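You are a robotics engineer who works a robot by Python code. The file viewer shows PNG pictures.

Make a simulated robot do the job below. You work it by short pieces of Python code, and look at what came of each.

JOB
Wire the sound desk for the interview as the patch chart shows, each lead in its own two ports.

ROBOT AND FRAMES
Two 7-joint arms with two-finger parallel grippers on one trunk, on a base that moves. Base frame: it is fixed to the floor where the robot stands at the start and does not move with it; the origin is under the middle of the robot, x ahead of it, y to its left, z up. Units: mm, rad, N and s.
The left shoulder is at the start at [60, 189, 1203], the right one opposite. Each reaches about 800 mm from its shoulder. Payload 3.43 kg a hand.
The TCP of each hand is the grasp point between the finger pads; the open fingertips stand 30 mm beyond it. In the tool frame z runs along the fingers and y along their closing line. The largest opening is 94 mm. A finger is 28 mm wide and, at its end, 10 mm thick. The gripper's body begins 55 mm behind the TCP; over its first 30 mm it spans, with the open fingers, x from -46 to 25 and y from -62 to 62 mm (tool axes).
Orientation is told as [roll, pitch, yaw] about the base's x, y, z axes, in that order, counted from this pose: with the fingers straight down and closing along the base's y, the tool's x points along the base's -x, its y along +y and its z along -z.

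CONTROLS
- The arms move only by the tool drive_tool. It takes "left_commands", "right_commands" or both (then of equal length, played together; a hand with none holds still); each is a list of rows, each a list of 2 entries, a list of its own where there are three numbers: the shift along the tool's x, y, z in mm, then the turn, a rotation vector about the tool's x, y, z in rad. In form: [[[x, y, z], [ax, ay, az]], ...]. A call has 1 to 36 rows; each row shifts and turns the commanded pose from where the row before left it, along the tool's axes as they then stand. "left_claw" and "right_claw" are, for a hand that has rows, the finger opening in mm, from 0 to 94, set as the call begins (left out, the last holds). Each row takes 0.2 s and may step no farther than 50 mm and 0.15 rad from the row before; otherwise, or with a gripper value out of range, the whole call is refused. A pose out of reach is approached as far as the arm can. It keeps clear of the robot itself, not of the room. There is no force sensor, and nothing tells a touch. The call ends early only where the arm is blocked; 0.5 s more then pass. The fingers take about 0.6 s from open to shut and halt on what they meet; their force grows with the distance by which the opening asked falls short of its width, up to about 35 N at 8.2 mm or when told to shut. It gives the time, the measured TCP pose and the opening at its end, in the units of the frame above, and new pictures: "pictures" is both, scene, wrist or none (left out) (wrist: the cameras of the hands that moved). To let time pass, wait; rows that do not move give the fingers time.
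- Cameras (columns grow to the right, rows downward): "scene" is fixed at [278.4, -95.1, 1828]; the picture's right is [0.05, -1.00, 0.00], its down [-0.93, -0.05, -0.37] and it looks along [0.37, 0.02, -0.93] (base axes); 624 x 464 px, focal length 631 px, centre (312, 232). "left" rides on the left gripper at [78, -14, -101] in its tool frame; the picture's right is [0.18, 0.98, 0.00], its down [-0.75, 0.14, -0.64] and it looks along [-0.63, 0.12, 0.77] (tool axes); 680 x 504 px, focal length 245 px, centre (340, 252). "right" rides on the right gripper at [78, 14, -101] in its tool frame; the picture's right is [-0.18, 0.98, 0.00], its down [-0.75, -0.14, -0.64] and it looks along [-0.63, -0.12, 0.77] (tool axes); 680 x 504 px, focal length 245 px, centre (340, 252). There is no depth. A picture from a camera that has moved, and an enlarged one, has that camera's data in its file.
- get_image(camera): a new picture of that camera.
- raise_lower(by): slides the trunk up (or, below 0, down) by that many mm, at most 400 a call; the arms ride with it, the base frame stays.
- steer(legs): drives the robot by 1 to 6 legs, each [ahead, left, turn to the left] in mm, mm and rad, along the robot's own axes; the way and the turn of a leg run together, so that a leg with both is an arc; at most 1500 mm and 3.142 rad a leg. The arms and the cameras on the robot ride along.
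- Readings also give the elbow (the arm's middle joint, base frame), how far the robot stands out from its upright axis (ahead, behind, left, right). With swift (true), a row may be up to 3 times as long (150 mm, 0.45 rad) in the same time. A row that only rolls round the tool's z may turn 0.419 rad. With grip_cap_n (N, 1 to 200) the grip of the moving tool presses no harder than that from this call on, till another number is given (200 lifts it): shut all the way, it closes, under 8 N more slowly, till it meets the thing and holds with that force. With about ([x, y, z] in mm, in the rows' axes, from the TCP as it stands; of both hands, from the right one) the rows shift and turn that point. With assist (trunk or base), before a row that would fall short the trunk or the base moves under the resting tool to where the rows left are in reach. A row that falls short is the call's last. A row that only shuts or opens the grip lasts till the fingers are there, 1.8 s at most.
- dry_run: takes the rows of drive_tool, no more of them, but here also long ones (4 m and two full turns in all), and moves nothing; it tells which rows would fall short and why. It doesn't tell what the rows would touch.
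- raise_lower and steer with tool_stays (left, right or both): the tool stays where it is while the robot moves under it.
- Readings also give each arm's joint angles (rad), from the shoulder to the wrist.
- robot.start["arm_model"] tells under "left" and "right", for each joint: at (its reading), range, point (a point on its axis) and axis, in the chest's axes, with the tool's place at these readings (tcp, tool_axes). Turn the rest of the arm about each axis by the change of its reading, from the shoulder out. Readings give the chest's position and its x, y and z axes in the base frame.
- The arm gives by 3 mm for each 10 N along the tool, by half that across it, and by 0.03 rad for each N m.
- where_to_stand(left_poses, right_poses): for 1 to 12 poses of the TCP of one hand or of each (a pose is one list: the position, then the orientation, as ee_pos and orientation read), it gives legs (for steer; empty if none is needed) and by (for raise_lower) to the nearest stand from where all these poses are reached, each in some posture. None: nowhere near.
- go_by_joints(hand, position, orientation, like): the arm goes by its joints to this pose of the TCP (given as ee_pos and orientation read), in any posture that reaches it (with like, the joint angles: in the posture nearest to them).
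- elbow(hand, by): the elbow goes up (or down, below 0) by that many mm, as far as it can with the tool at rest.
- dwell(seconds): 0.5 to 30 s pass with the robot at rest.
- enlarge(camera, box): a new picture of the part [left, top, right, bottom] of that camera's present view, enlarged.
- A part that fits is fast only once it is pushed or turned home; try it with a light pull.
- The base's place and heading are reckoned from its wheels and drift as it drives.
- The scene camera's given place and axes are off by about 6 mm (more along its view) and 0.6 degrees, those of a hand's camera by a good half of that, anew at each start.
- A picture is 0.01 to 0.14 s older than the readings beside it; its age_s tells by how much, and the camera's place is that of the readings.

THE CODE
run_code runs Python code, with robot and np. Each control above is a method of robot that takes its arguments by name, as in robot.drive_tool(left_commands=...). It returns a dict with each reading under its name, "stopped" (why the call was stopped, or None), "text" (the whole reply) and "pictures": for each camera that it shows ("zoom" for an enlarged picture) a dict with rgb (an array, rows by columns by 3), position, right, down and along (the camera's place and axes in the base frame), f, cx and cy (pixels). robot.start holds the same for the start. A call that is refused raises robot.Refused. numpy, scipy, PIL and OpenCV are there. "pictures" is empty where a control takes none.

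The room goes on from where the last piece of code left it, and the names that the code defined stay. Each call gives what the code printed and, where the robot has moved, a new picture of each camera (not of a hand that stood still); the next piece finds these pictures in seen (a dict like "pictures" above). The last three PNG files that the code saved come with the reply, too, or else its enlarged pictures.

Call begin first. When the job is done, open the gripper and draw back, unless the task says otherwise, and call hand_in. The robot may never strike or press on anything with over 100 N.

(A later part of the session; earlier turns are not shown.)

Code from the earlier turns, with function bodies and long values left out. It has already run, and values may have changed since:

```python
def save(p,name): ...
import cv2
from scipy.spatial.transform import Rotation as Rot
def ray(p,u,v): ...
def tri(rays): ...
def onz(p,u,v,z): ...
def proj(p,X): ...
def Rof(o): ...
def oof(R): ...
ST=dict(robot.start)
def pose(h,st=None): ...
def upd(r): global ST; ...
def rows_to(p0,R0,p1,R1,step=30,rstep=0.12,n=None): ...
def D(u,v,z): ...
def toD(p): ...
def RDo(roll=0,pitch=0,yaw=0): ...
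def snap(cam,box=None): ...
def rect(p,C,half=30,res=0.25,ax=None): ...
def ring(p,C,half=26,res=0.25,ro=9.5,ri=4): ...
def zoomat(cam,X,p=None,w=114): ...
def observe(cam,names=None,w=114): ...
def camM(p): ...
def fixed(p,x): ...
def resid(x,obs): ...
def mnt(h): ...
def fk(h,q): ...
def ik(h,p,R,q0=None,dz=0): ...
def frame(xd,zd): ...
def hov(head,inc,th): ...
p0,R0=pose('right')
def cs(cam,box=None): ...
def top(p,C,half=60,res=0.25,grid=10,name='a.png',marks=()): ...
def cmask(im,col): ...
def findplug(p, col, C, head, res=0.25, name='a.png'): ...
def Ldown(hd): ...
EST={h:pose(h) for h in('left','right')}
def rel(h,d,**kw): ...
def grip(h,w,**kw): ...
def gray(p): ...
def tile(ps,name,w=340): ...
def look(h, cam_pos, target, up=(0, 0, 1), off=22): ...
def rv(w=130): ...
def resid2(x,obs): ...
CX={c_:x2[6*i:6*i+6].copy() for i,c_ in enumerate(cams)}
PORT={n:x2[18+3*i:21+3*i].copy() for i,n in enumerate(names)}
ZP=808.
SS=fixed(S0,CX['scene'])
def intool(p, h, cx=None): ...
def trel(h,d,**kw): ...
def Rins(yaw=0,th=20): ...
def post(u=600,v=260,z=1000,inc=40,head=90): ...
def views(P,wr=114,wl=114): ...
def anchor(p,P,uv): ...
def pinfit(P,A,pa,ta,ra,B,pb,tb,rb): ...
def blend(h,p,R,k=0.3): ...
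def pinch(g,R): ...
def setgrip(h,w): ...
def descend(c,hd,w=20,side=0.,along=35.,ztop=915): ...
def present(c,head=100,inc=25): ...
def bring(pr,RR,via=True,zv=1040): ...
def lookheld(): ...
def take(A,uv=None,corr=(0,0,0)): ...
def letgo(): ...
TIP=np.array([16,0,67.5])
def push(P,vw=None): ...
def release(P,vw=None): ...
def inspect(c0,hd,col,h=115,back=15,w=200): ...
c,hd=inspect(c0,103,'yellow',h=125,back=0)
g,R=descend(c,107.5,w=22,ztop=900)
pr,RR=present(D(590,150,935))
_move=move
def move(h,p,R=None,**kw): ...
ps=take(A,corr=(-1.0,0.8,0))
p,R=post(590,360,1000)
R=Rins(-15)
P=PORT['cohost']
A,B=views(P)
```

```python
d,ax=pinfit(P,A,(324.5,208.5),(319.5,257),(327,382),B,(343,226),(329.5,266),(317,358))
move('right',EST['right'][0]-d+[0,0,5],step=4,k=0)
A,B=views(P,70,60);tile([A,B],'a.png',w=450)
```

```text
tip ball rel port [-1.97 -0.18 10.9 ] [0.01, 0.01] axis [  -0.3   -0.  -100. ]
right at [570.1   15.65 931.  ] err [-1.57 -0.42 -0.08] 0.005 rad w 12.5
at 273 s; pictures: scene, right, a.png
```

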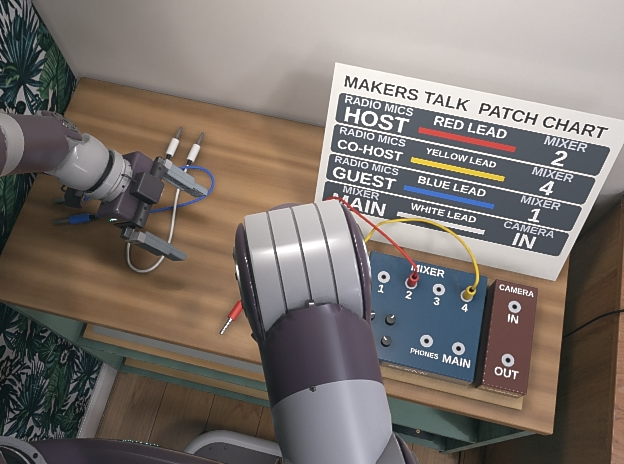

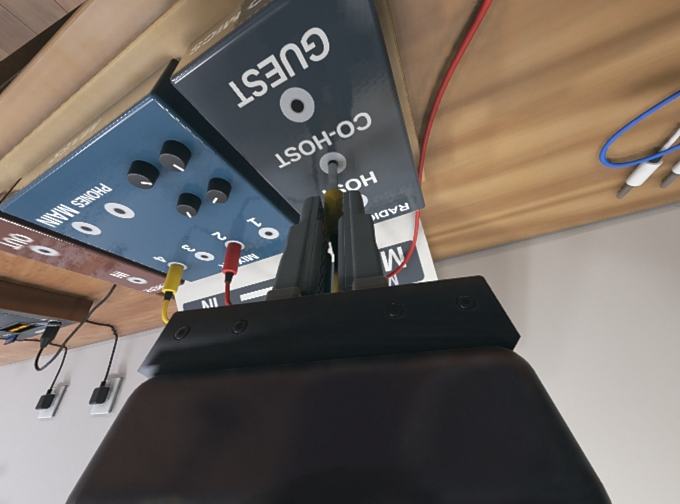

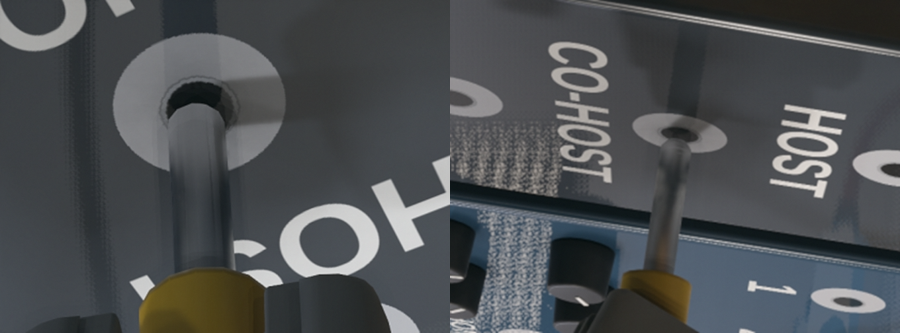

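```python
rel('right',[0.3,0.3,0],k=0,quiet=True)
ps=push(P);ps+=release(P);tile(ps,'a.png',w=400)
move('right',D(450,-250,1030),RDo(0,0,0),claw=40,quiet=True)
save(snap('scene',[200,170,420,335]),'b.png')
```

```text
right at [570.44  13.88 925.5 ] err [-1.53 -2.48  2.42] 0.009 rad w 12.5
lag 2.4
right at [570.21  16.18 911.3 ] err [-1.77 -0.19  4.22] 0.007 rad w 12.5
lag 4.2
right at [569.57  15.75 901.  ] err [-2.4  -0.61  4.92] 0.009 rad w 12.5
right at [569.57  15.75 900.8 ] err [-2.4  -0.61  6.72] 0.009 rad w 12.5
right at [569.46  15.83 900.8 ] err [-2.51 -0.53  8.72] 0.005 rad w 12.5
travel 30.3 lag 8.7
after pull moved 0.1
right at [569.57  15.75 900.9 ] err [-2.4  -0.61  5.3 ] 0.008 rad w 12.5
final 0.2
at 287 s; pictures: scene, right, a.png, b.png
```

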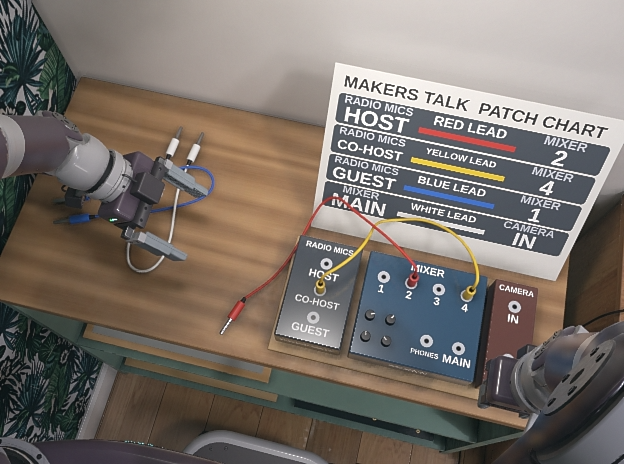

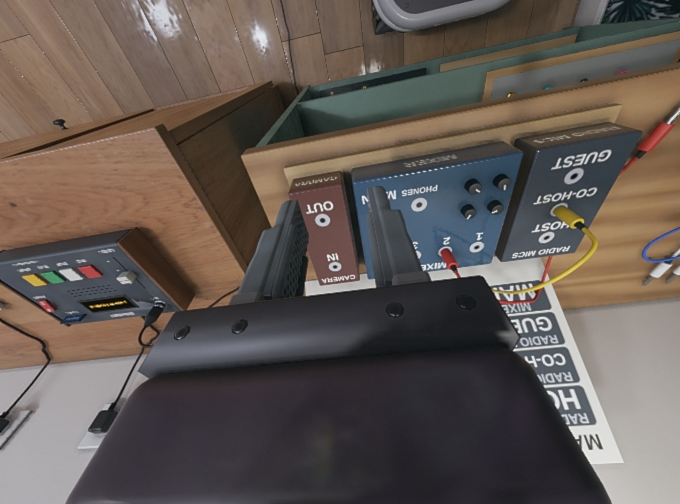

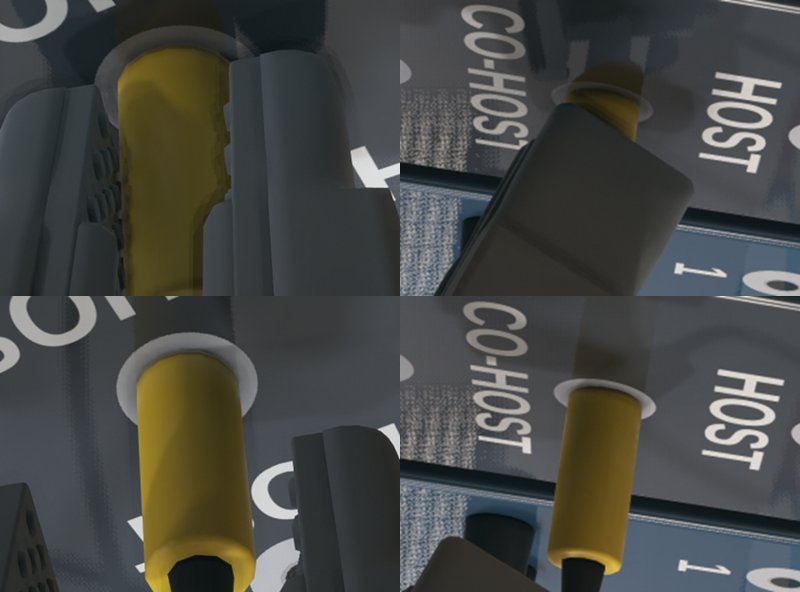

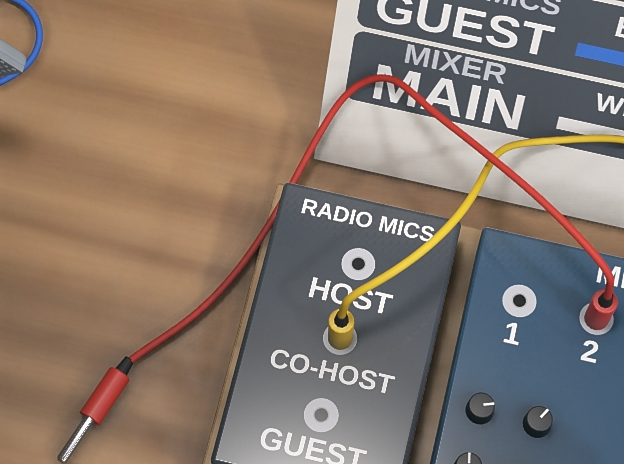

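```python
c0=onz(SS,237,310,ZP);print(toD(c0))
move('left',D(560,220,980),RDo(0,0,-50),claw=50,quiet=True)
c,hd=inspect(c0,160,'red',h=120,back=15)
```

```text
[526.86 140.36 808.  ]
red centre [527.99 141.39 808.  ] head 161.9 size [13.68 32.2 ]
at 292 s; pictures: scene, left, a.png
```

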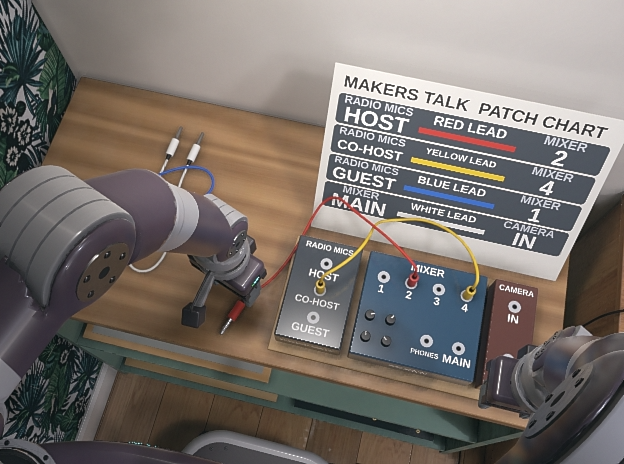

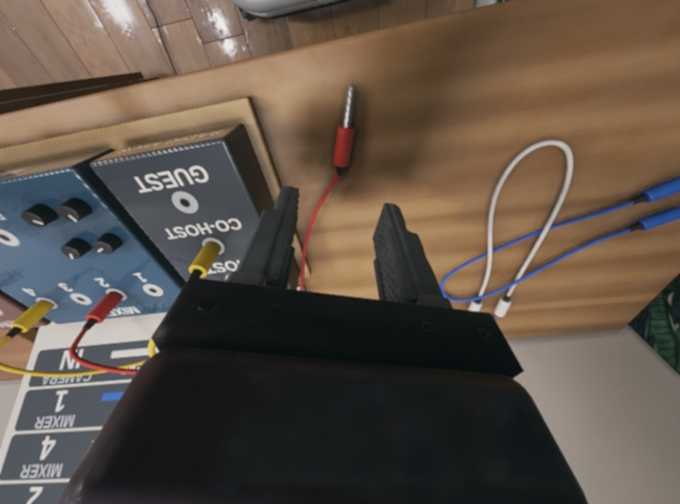

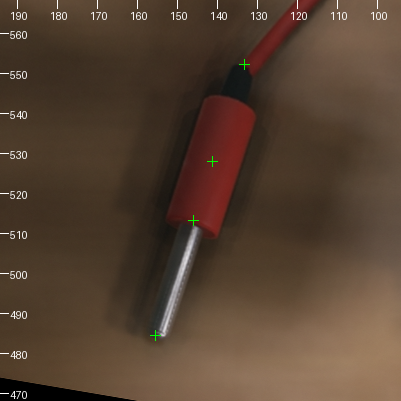

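```python
g,R=descend(c+D(-0.5,0,0),163,w=22,ztop=900)
pinch(g,R)
assert ST['left_width']>3.5
rel('left',[15,5,40],step=6,quiet=True)
pr,RR=present(D(575,185,940))
bring(pr,RR,zv=1070)
A,B=lookheld()
```

```text
left at [493.89 151.4  830.3 ] err [-0.12 -0.22  0.  ] 0.004 rad w 22.0
left width 5.1
left width 5.0
left at [495.66 151.74 860.4 ] err [1.65 0.11 0.1 ] 0.004 rad w 5.0
left at [566.91 225.52 948.4 ] err [-1.14  1.08  0.6 ] 0.002 rad w 5.0
right at [583.86 131.03 994.7 ] err [-0.72  0.34 -0.45] 0.002 rad w 40.4
at 317 s; pictures: scene, right, left, a.png, b.png
```

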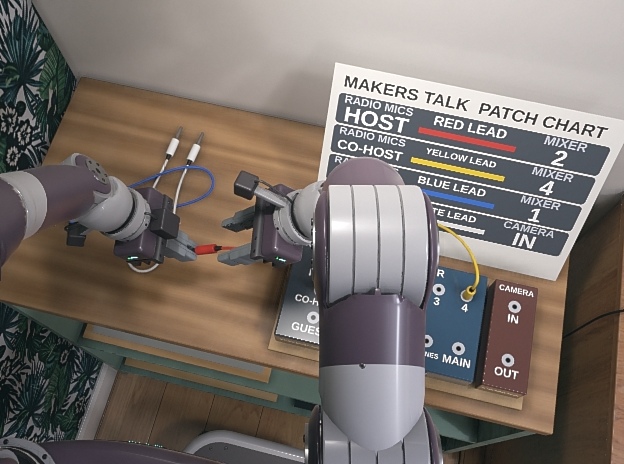

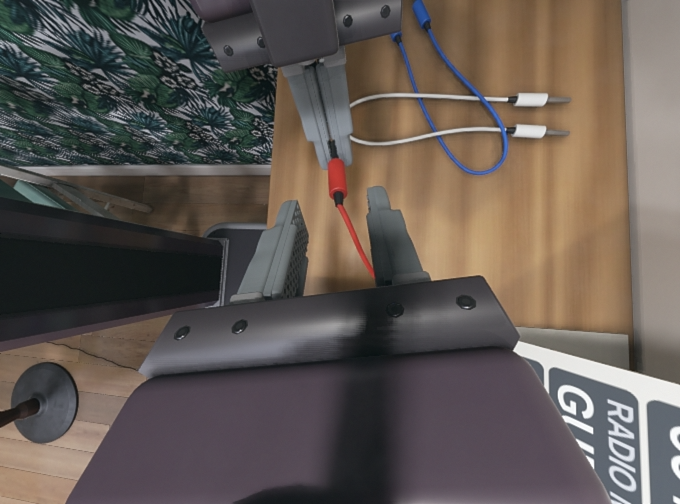

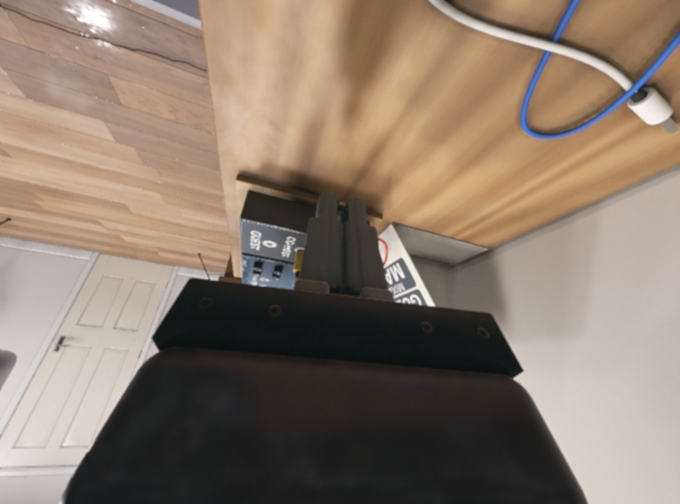

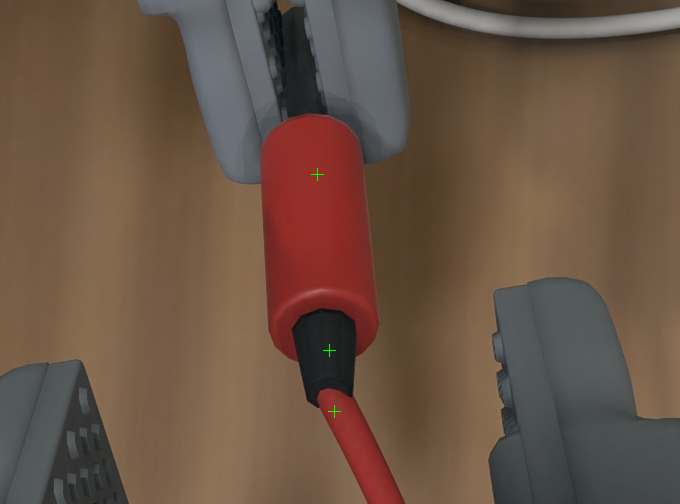

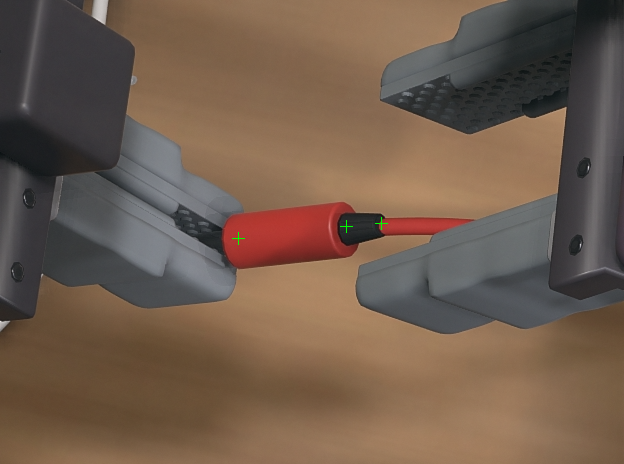

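```python
ps=take(A,corr=(0,0.5,0));letgo()
p,R=post(620,360,1000);move('left',p,R,claw=94,quiet=True)
R=Rins(45);move('right',D(615,85,935)-R@TIP,R,step=12,rstep=0.07)
R=Rins(30);P=PORT['host']
move('right',P+D(0,15,50)-R@TIP,R,step=12,rstep=0.07)
move('right',P+[0,0,12]-R@TIP,R,step=10)
A,B=views(P);save(A,'a.png');save(B,'b.png');print(proj(A,P),proj(B,P))
```

```text
advance [ 0.4   0.55 54.19]
right at [578.28 171.19 957.4 ] err [0.18 2.28 0.46] 0.004 rad w 34.6
right width 12.4
right at [ 609.45   79.53 1004.3 ] err [0.14 0.22 0.4 ] 0.010 rad w 12.4
right at [615.96  23.96 975.2 ] err [ 0.5  -0.88  0.1 ] 0.008 rad w 12.4
right at [615.44   9.71 937.6 ] err [-0.02 -0.13  0.5 ] 0.002 rad w 12.4
[314.13 188.55] [335.2  209.32]
at 334 s; pictures: scene, right, left, a.png, b.png
```

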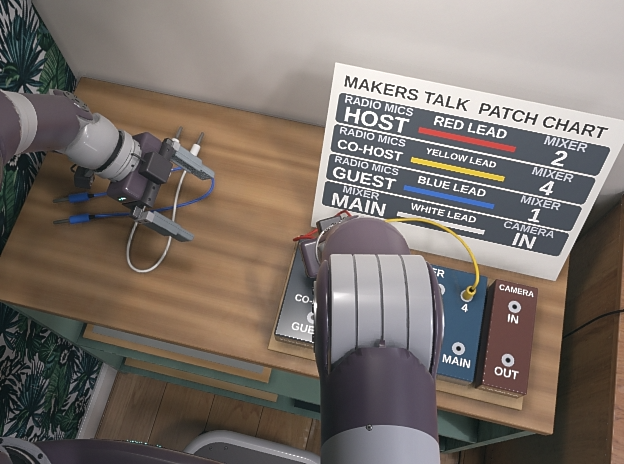

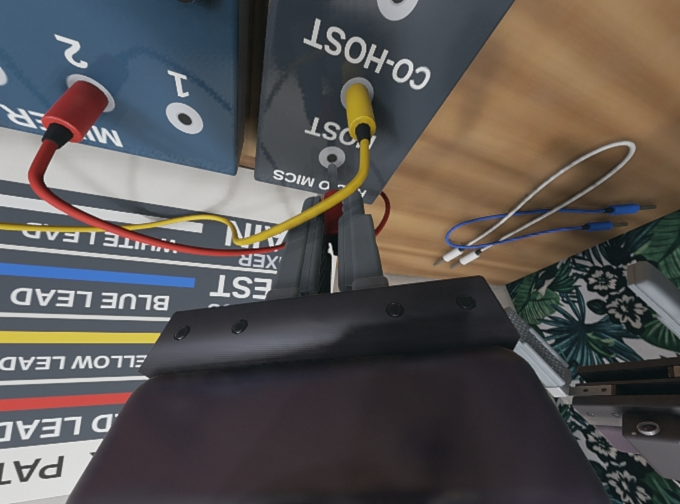

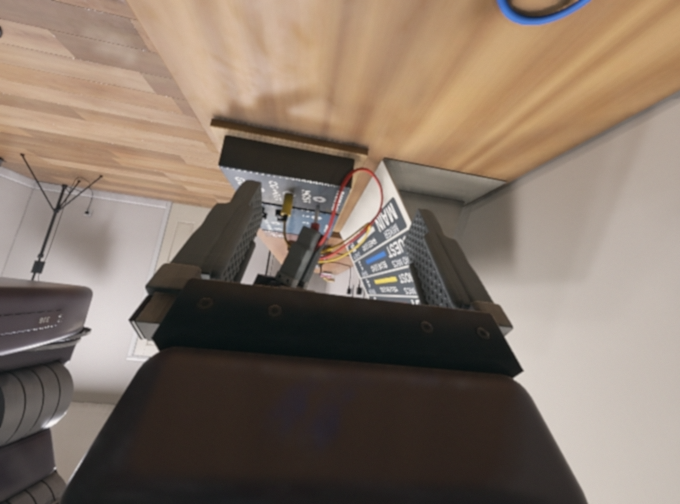

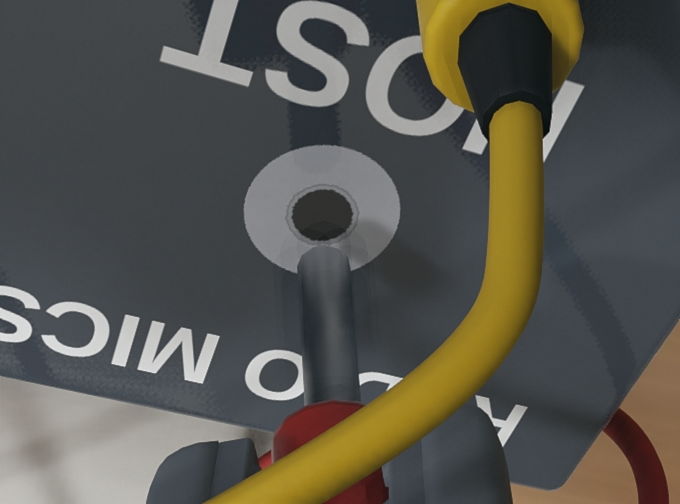

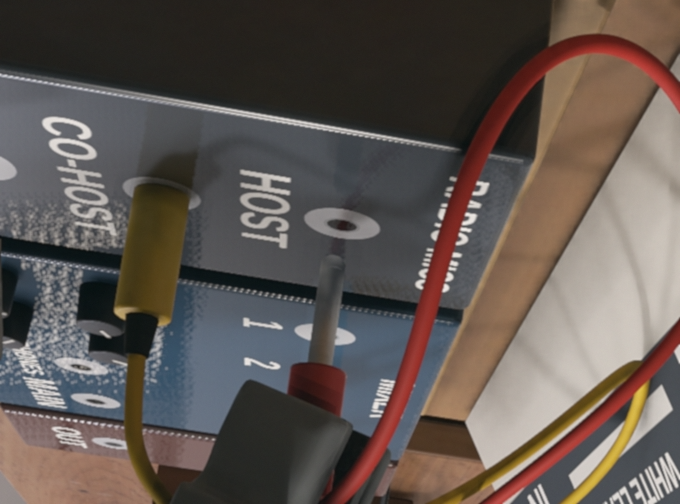

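```python
d,ax=pinfit(P,A,(322,214),(323.5,271),(331.5,398),B,(342,224.5),(332,267),(320,362))
move('right',EST['right'][0]-d+[0,0,5],step=4,k=0)
A,B=views(P,70,60);tile([A,B],'a.png',w=450)
```

```text
tip ball rel port [-0.91 -0.53 11.31] [0.14, 0.14] axis [ -1.07  -0.76 -99.99]
right at [616.47  10.72 931.2 ] err [0.11 0.39 0.26] 0.003 rad w 12.4
at 335 s; pictures: scene, right, a.png
```

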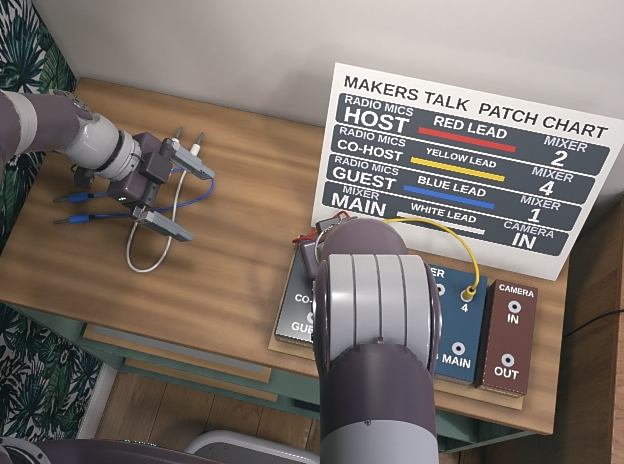

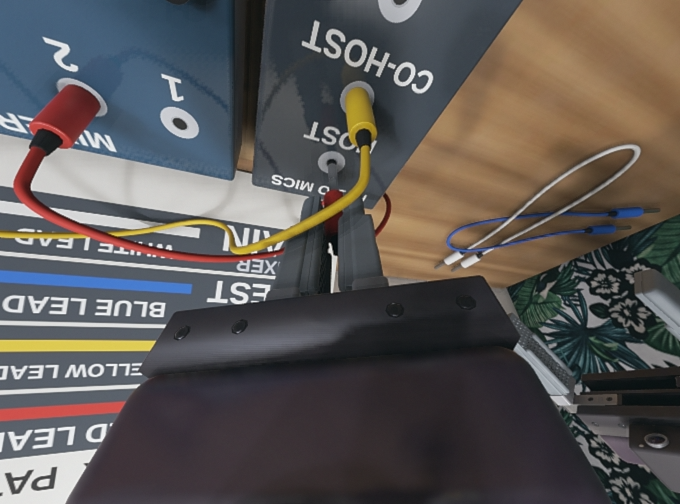

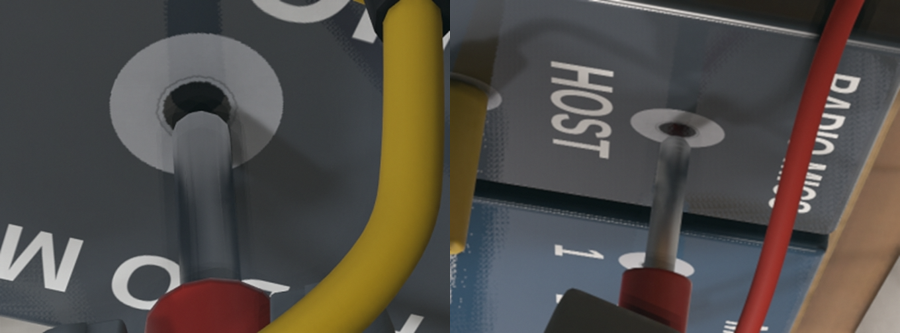

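```python
def release(P,vw=None,w=24):
    vw=vw or (lambda: list(views(P,70,50)))
    setgrip('right',w);trel('right',[-5,0,-40],step=8,k=0.5,quiet=True);ps=vw()
    trel('right',[-5,0,-50],step=12,k=0.5,quiet=True);rel('right',[0,0,50],step=15,quiet=True)
    return ps
rel('right',[0.1,-0.3,0],k=0,quiet=True)
ps=push(P);ps+=release(P);tile(ps,'a.png',w=400)
```

```text
lag 0.7
right at [615.97   9.6  909.9 ] err [-0.49 -0.42  2.96] 0.003 rad w 12.5
lag 3.0
right at [615.82  10.9  899.2 ] err [-0.63  0.87  3.26] 0.003 rad w 12.5
right at [615.82  10.9  898.9 ] err [-0.63  0.87  4.96] 0.003 rad w 12.5
right at [615.74  10.78 898.8 ] err [-0.71  0.76  6.86] 0.006 rad w 12.4
travel 32.1 lag 6.9
after pull moved 0.1
right at [615.84  10.8  898.9 ] err [-0.62  0.78  5.3 ] 0.002 rad w 12.5
final 0.1
at 347 s; pictures: scene, right, a.png
```

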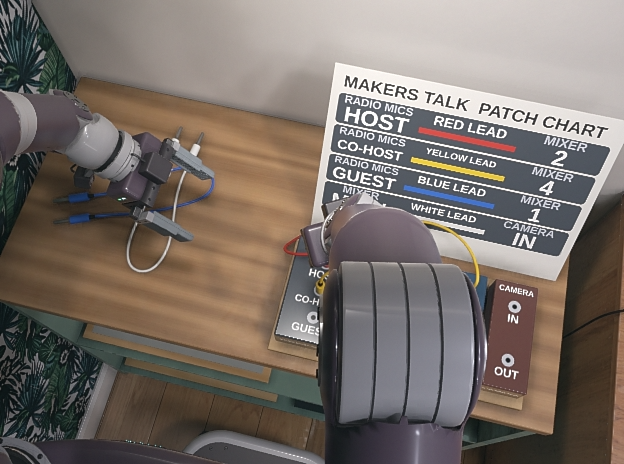

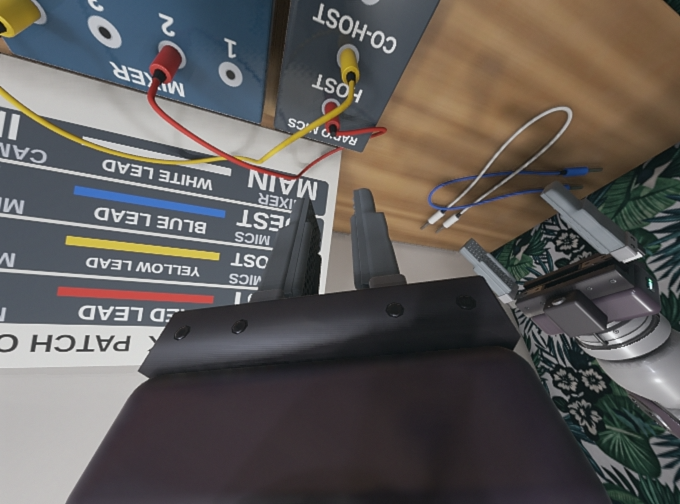

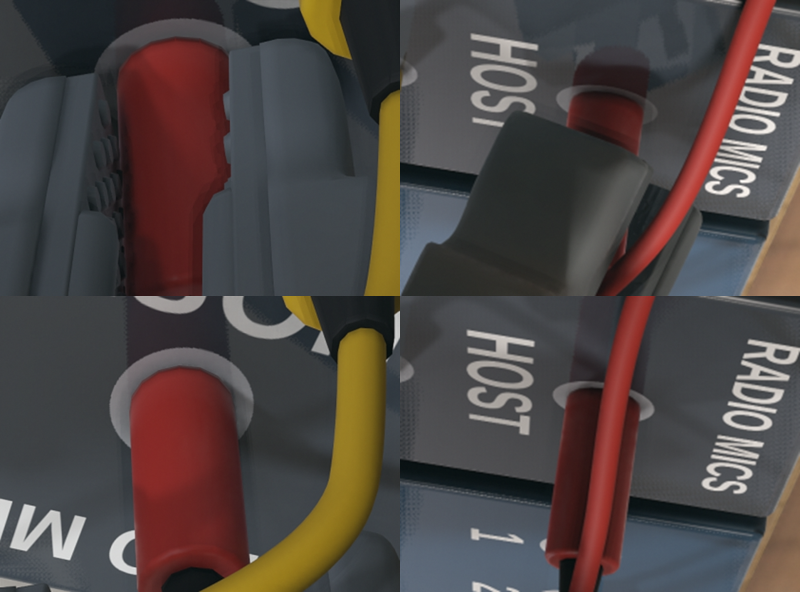

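```python
move('right',D(450,-250,1050),RDo(0,0,0),claw=40,quiet=True)
move('left',D(600,380,1000),RDo(0,0,-10),quiet=True)
Lp=cs('left');save(Lp,'a.png')
R0f=fixed(R0 if isinstance(R0,dict) else robot.start['pictures']['right'],CX['right'])
for uv in [(548,5),(515,115),(578,3),(527,118)]: print(uv,toD(onz(R0f,*uv,0)),toD(onz(R0f,*uv,100)))
for uv in [(81,77),(0,250),(40,163)]: print('desk edge',toD(onz(SS,*uv,801)))
for n,uv in [('b1',(78,198)),('b2',(79,218.5)),('w1',(173,147)),('w2',(194,152))]: print(n,toD(onz(SS,*uv,ZP)))
save(snap('scene',[0,40,240,220]),'b.png')
```

```text
(548, 5) [137.09 552.53   0.  ] [148.43 493.38 100.  ]
(515, 115) [441.75 590.64   0.  ] [425.06 527.99 100.  ]
(578, 3) [131.63 643.29   0.  ] [143.48 575.79 100.  ]
(527, 118) [451.54 642.62   0.  ] [433.95 575.18 100.  ]
desk edge [896.85 558.25 801.  ]
desk edge [533.97 563.06 801.  ]
desk edge [705.8  562.06 801.  ]
b1 [654.35 466.41 808.  ]
b2 [618.21 450.36 808.  ]
w1 [790.09 337.   808.  ]
w2 [789.25 297.02 808.  ]
at 353 s; pictures: scene, right, left, a.png, b.png
```

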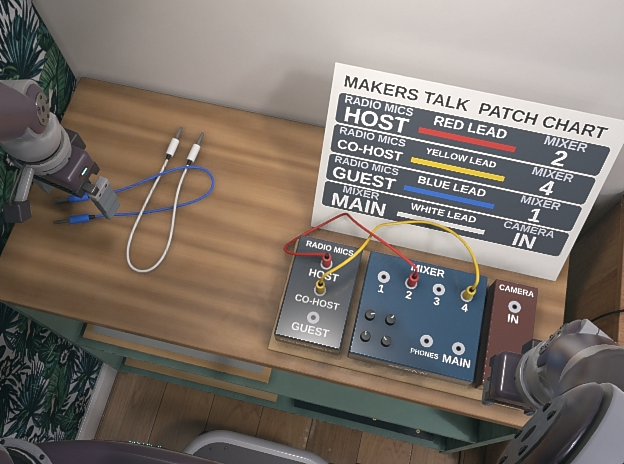

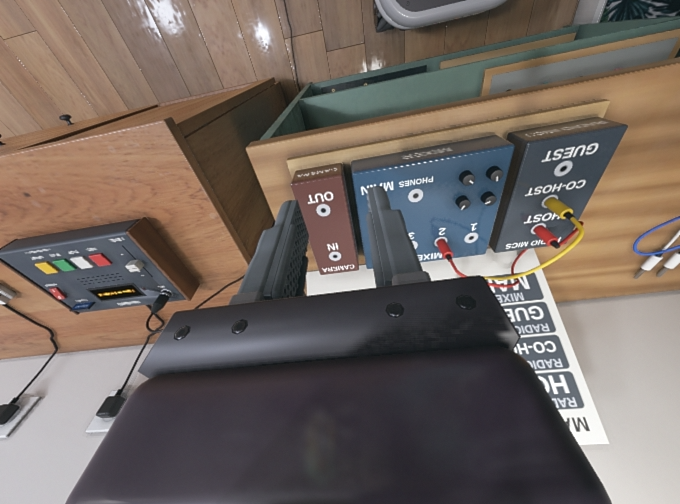

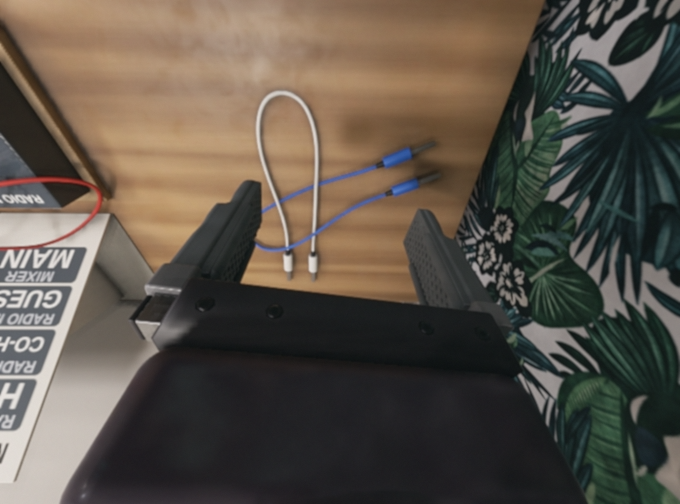

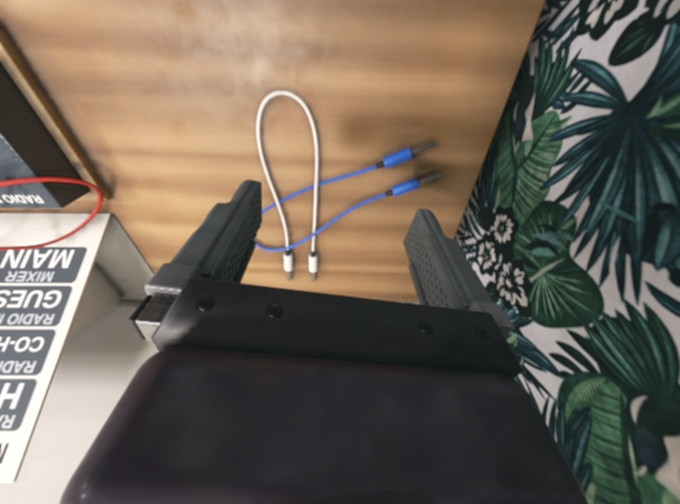

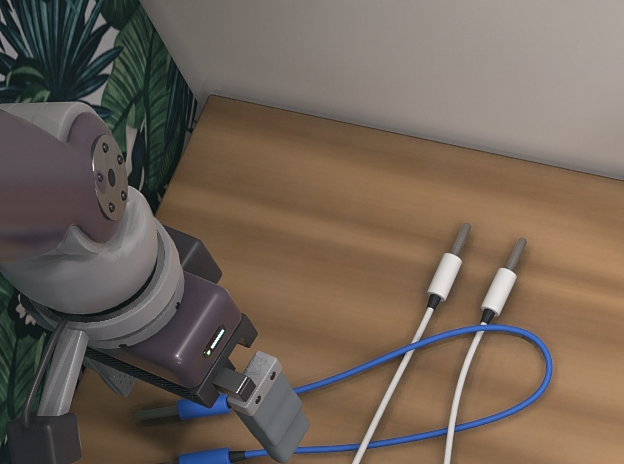

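```python
move('left',D(610,400,960),RDo(0,0,50),quiet=True,claw=26)
cb2=D(618.2,450.4,ZP);cb1=D(654.4,466.4,ZP)
def Lrev(hd): return Ldown(hd+180)
move('left',cb2+D(-5,15,115),Lrev(112),quiet=True,k=0.5);print(ST['left_joint angles'],toD(ST['left_elbow']))
z=fixed(zoomat('left',(cb1+cb2)/2,w=240),CX['left'])
cb2,hb2=findplug(z,'blue',cb2,112,name='a.png');cb1,hb1=findplug(z,'blue',cb1,114,name='b.png')
```

```text
[0.445, 0.812, 0.412, 1.342, 0.007, 0.572, 1.503] [ 453.69  390.61 1337.9 ]
blue centre [619.08 448.9  808.  ] head 113.4 size [12.75 32.33]
blue centre [655.92 464.74 808.  ] head 112.6 size [12.73 32.22]
at 358 s; pictures: scene, left, a.png, b.png
```

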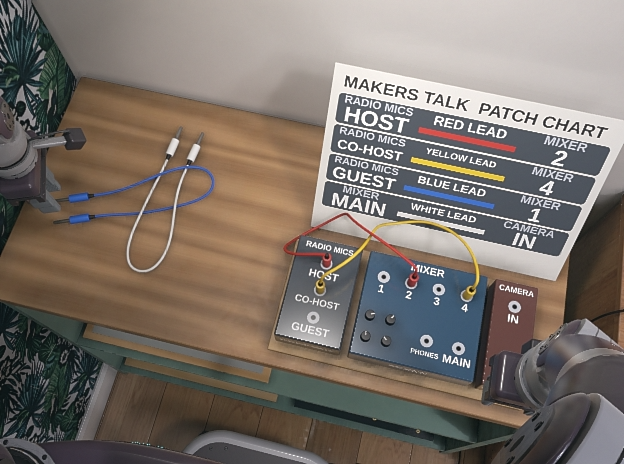

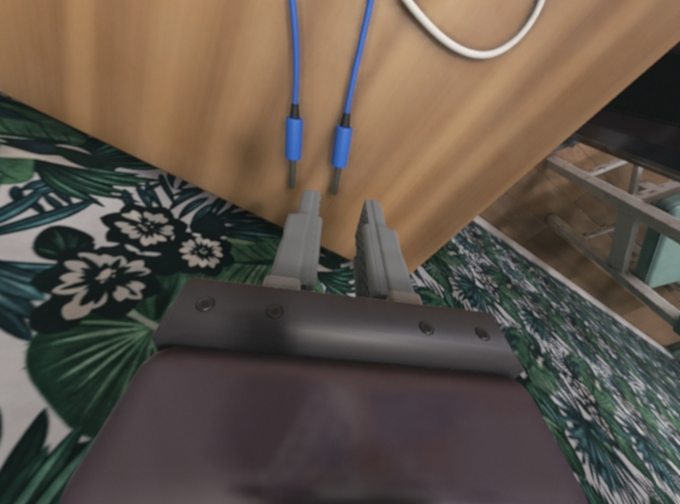

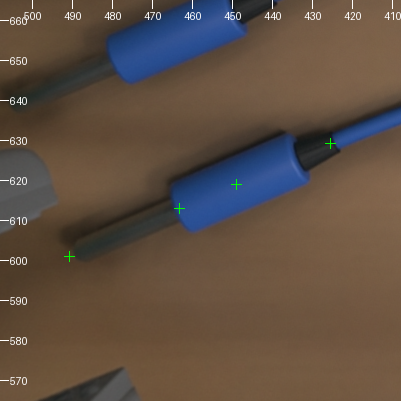

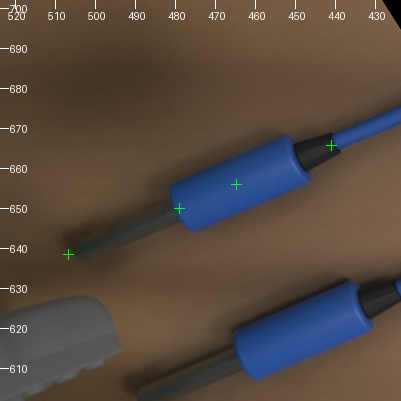

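```python
def relay(c,R0_,c1,R1_,lift=6,zg=832.5,zup=900):
    setgrip('left',27)
    move('left',[c[0],c[1],zup],R0_,k=0.4,quiet=True)
    move('left',[c[0],c[1],850],R0_,step=14,k=0.3,quiet=True)
    move('left',[c[0],c[1],zg],R0_,step=5,k=0,quiet=True)
    grip('left',0,grip_cap_n=20);assert 11<ST['left_width']<15
    rel('left',[0,0,lift],step=3,k=0,quiet=True)
    move('left',[c1[0],c1[1],zg+lift],R1_,step=7,rstep=0.05,k=0.15,quiet=True)
    move('left',[c1[0],c1[1],zg],R1_,step=3,k=0,quiet=True)
    setgrip('left',20);setgrip('left',27)
    rel('left',[0,0,65],step=14,quiet=True)
relay(cb2,Lrev(hb2),D(550,415,ZP),Lrev(148))
relay(cb1,Lrev(hb1),D(620,440,ZP),Lrev(145))
move('left',D(590,400,940),RDo(0,0,40),quiet=True)
c,hd=inspect(D(620,440,ZP),145,'blue',h=120,back=15)
```

```text
left width 12.9
left width 12.8
blue centre [621.85 438.58 808.  ] head 135.9 size [12.36 22.18]
at 389 s; pictures: scene, left, a.png
```

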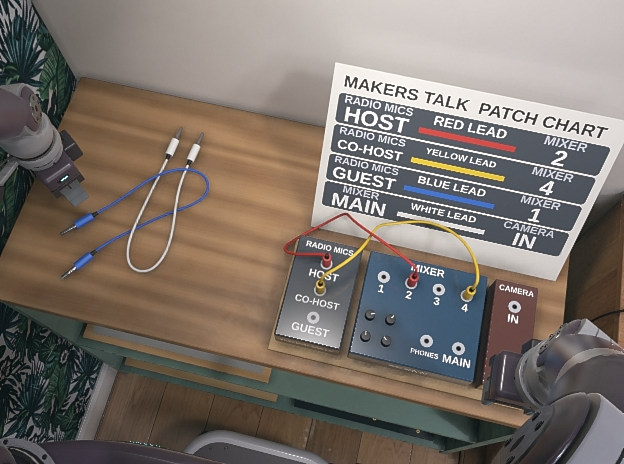

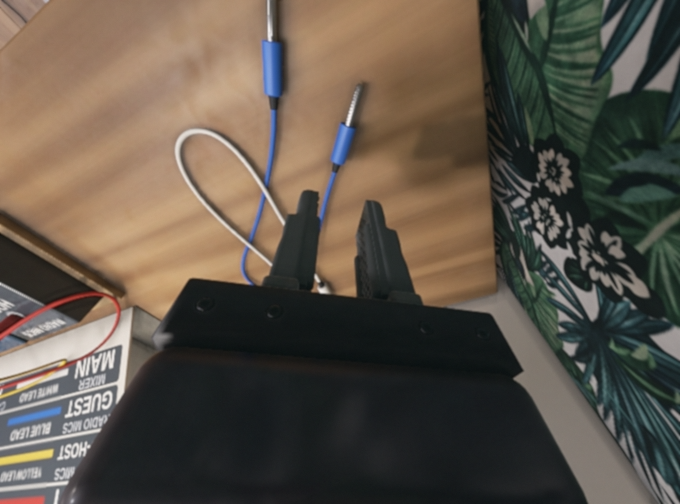

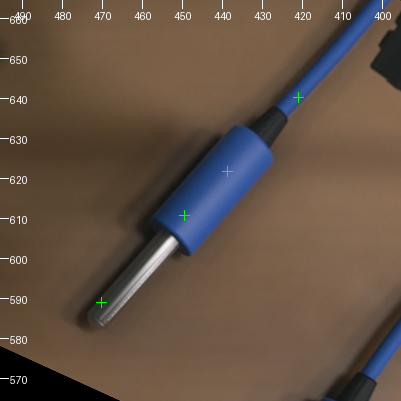

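```python
_cmask=cmask
def cmask(im,col):
    if col!='blue': return _cmask(im,col)
    hsv=cv2.cvtColor(im,cv2.COLOR_RGB2HSV).astype(int);h,s,v=hsv[...,0],hsv[...,1],hsv[...,2]
    return ((h>=103)&(h<=128)&(s>70)&(v>35)).astype(np.uint8)
z=fixed(zoomat('left',D(610,448,ZP),w=200),CX['left']);c,hd=findplug(z,'blue',D(617,442,ZP),138,name=None)
assert np.linalg.norm(c-D(617.3,442,ZP))<1.5
g,R=descend(c,hd,w=22,ztop=900)
pinch(g,R)
assert ST['left_width']>3.5
rel('left',[10,-15,50],step=6,quiet=True)
a,RL,RR=hov(100,25,20);print(ik('right',D(585,200,945)-RR[:,2]*23,RR))
pr,RR=present(D(585,200,945))
save(snap('scene',[40,120,320,330]),'a.png')
```

```text
blue centre [618.22 441.71 808.  ] head 138.5 size [13.24 31.79]
left at [591.45 465.38 831.  ] err [-0.54  0.49  0.7 ] 0.004 rad w 21.7
left width 5.3
left width 4.9
left at [592.34 465.55 861.6 ] err [0.34 0.66 1.3 ] 0.006 rad w 4.9
(array([-0.35,  0.89,  0.29,  1.5 ,  1.28,  0.81,  0.65]), np.float64(0.0009783088000445324))
left at [579.17 239.59 954.2 ] err [1.13 0.15 1.4 ] 0.006 rad w 4.9
at 410 s; pictures: scene, left, a.png
```

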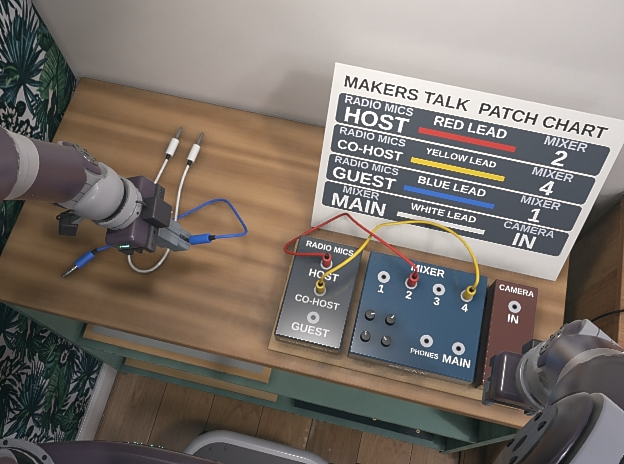

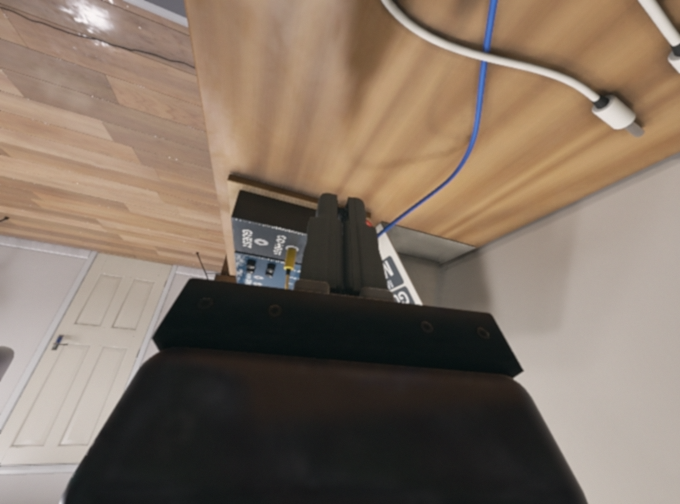

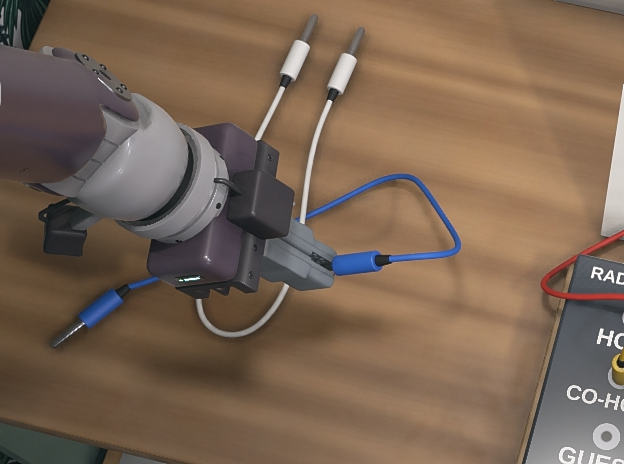

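```python
bring(pr,RR,zv=1080)
A,B=lookheld()
```

```text
right at [595.84 146.57 999.9 ] err [ 1.26  0.88 -0.25] 0.008 rad w 40.3
at 417 s; pictures: scene, right, a.png, b.png
```

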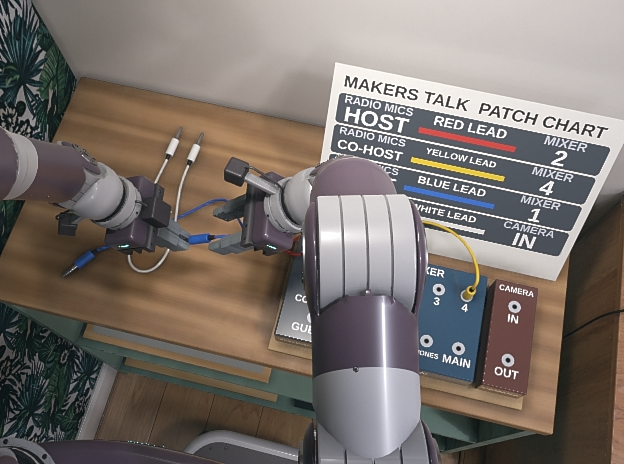

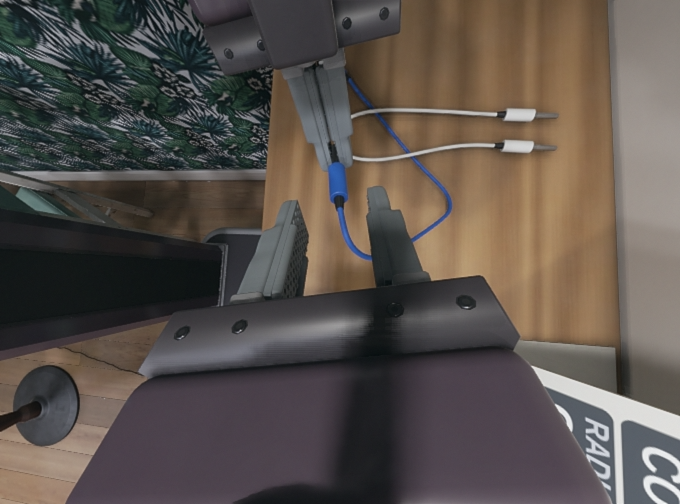

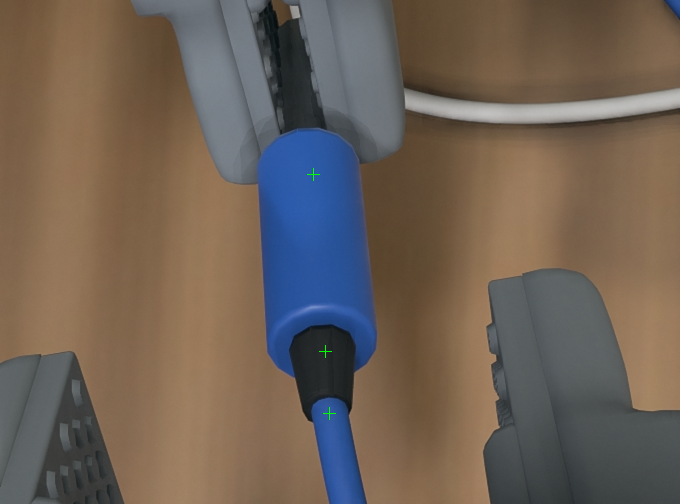

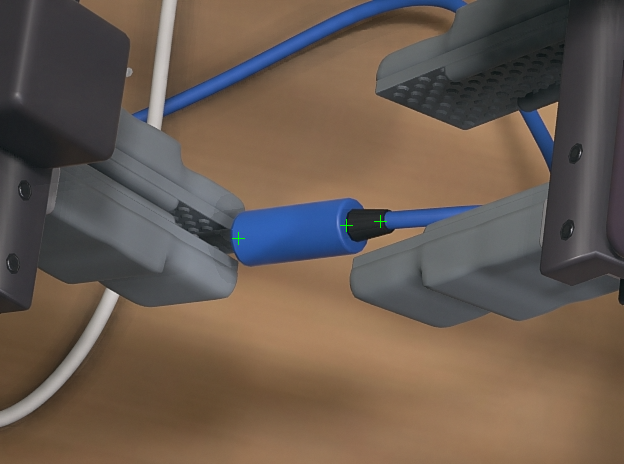

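```python
ps=take(A,corr=(-1.5,0.3,0));letgo()
move('left',D(560,370,980),RDo(0,0,-50),quiet=True)
R=Rins(40);move('right',D(610,160,905)-R@TIP,R,step=12,rstep=0.07)
s=cs('scene');save(snap('scene',[40,120,320,330]),'b.png')
c,hd=inspect(D(548,415,ZP),143,'blue',h=120,back=15)
```

```text
advance [-0.44  0.37 52.31]
right at [590.5 182.3 963.1] err [1.58 0.05 0.29] 0.006 rad w 34.5
right width 12.8
right at [603.66 154.08 975.2 ] err [-0.17 -0.74  1.3 ] 0.003 rad w 12.8
blue centre [551.94 415.06 808.  ] head 146.6 size [13.03 32.01]
at 433 s; pictures: scene, right, left, b.png, a.png
```

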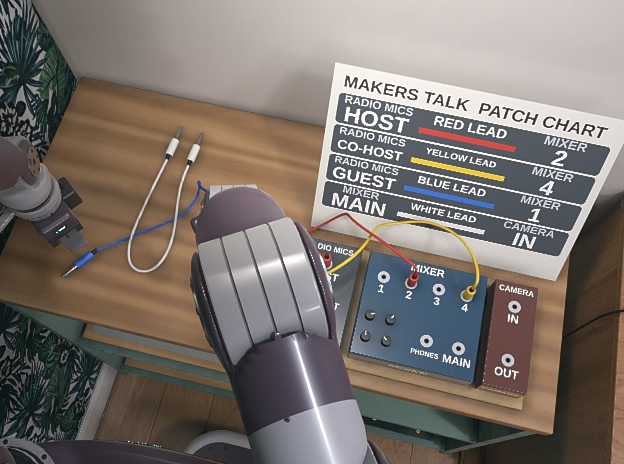

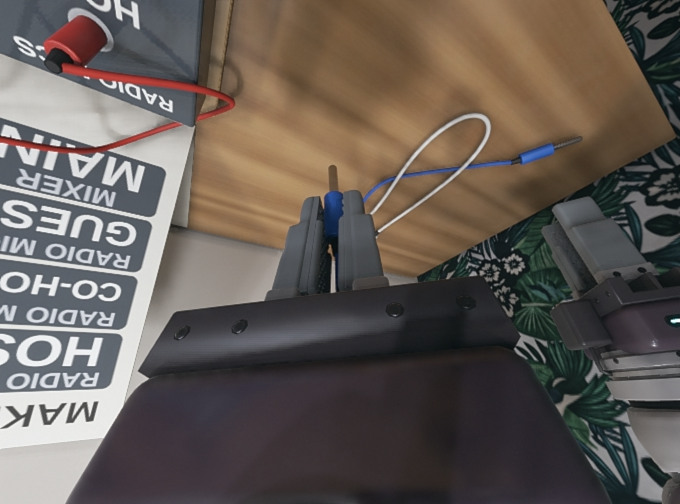

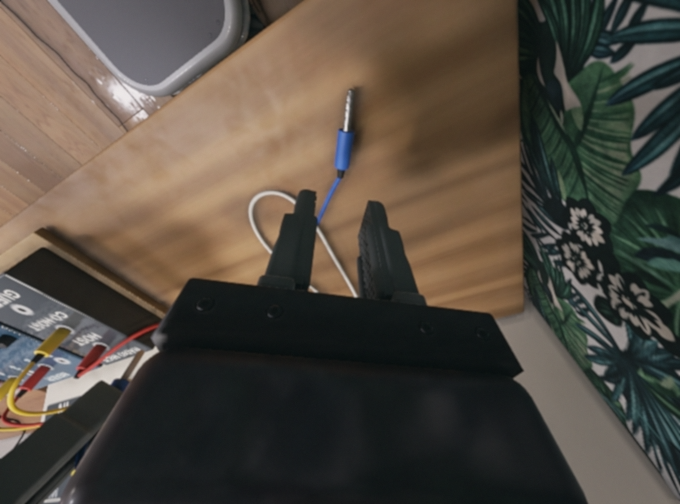

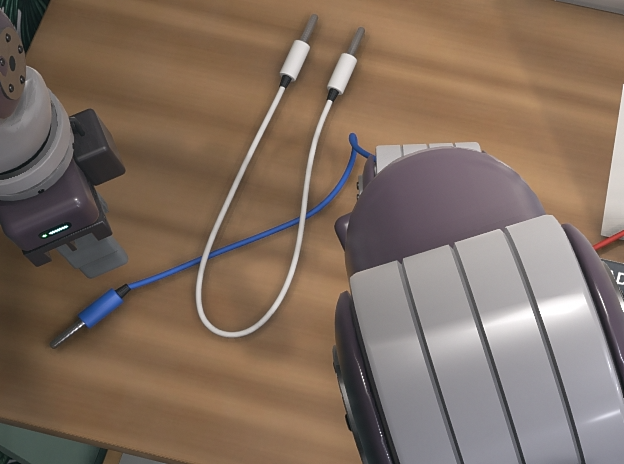

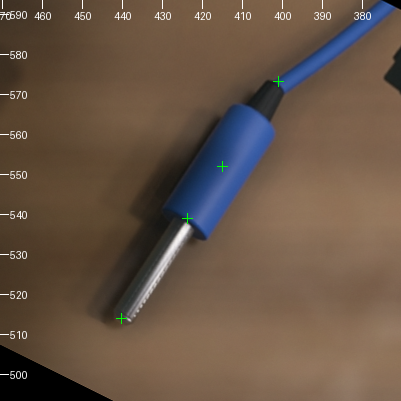

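```python
g,R=descend(c,hd+0.5,w=22,ztop=900)
pinch(g,R)
assert ST['left_width']>3.5
ps=[]
move('left',D(470,380,852),Ldown(150),step=7,rstep=0.05,quiet=True);ps.append(snap('scene',[40,120,320,330]))
R=Rins(30);move('right',D(550,115,925)-R@TIP,R,step=10,rstep=0.07,quiet=True);ps.append(snap('scene',[40,120,320,330]))
move('left',D(455,300,852),Ldown(160),step=7,rstep=0.05,quiet=True);ps.append(snap('scene',[40,120,320,330]))
tile(ps,'a.png',w=420);print(ST['left_width'])
```

```text
left at [522.12 433.51 829.9 ] err [-0.44 -0.58 -0.4 ] 0.004 rad w 21.9
left width 5.2
left width 5.0
left at [522.52 434.09 861.2 ] err [-0.05  0.01  0.9 ] 0.007 rad w 5.0
5.0
at 450 s; pictures: scene, right, left, a.png
```

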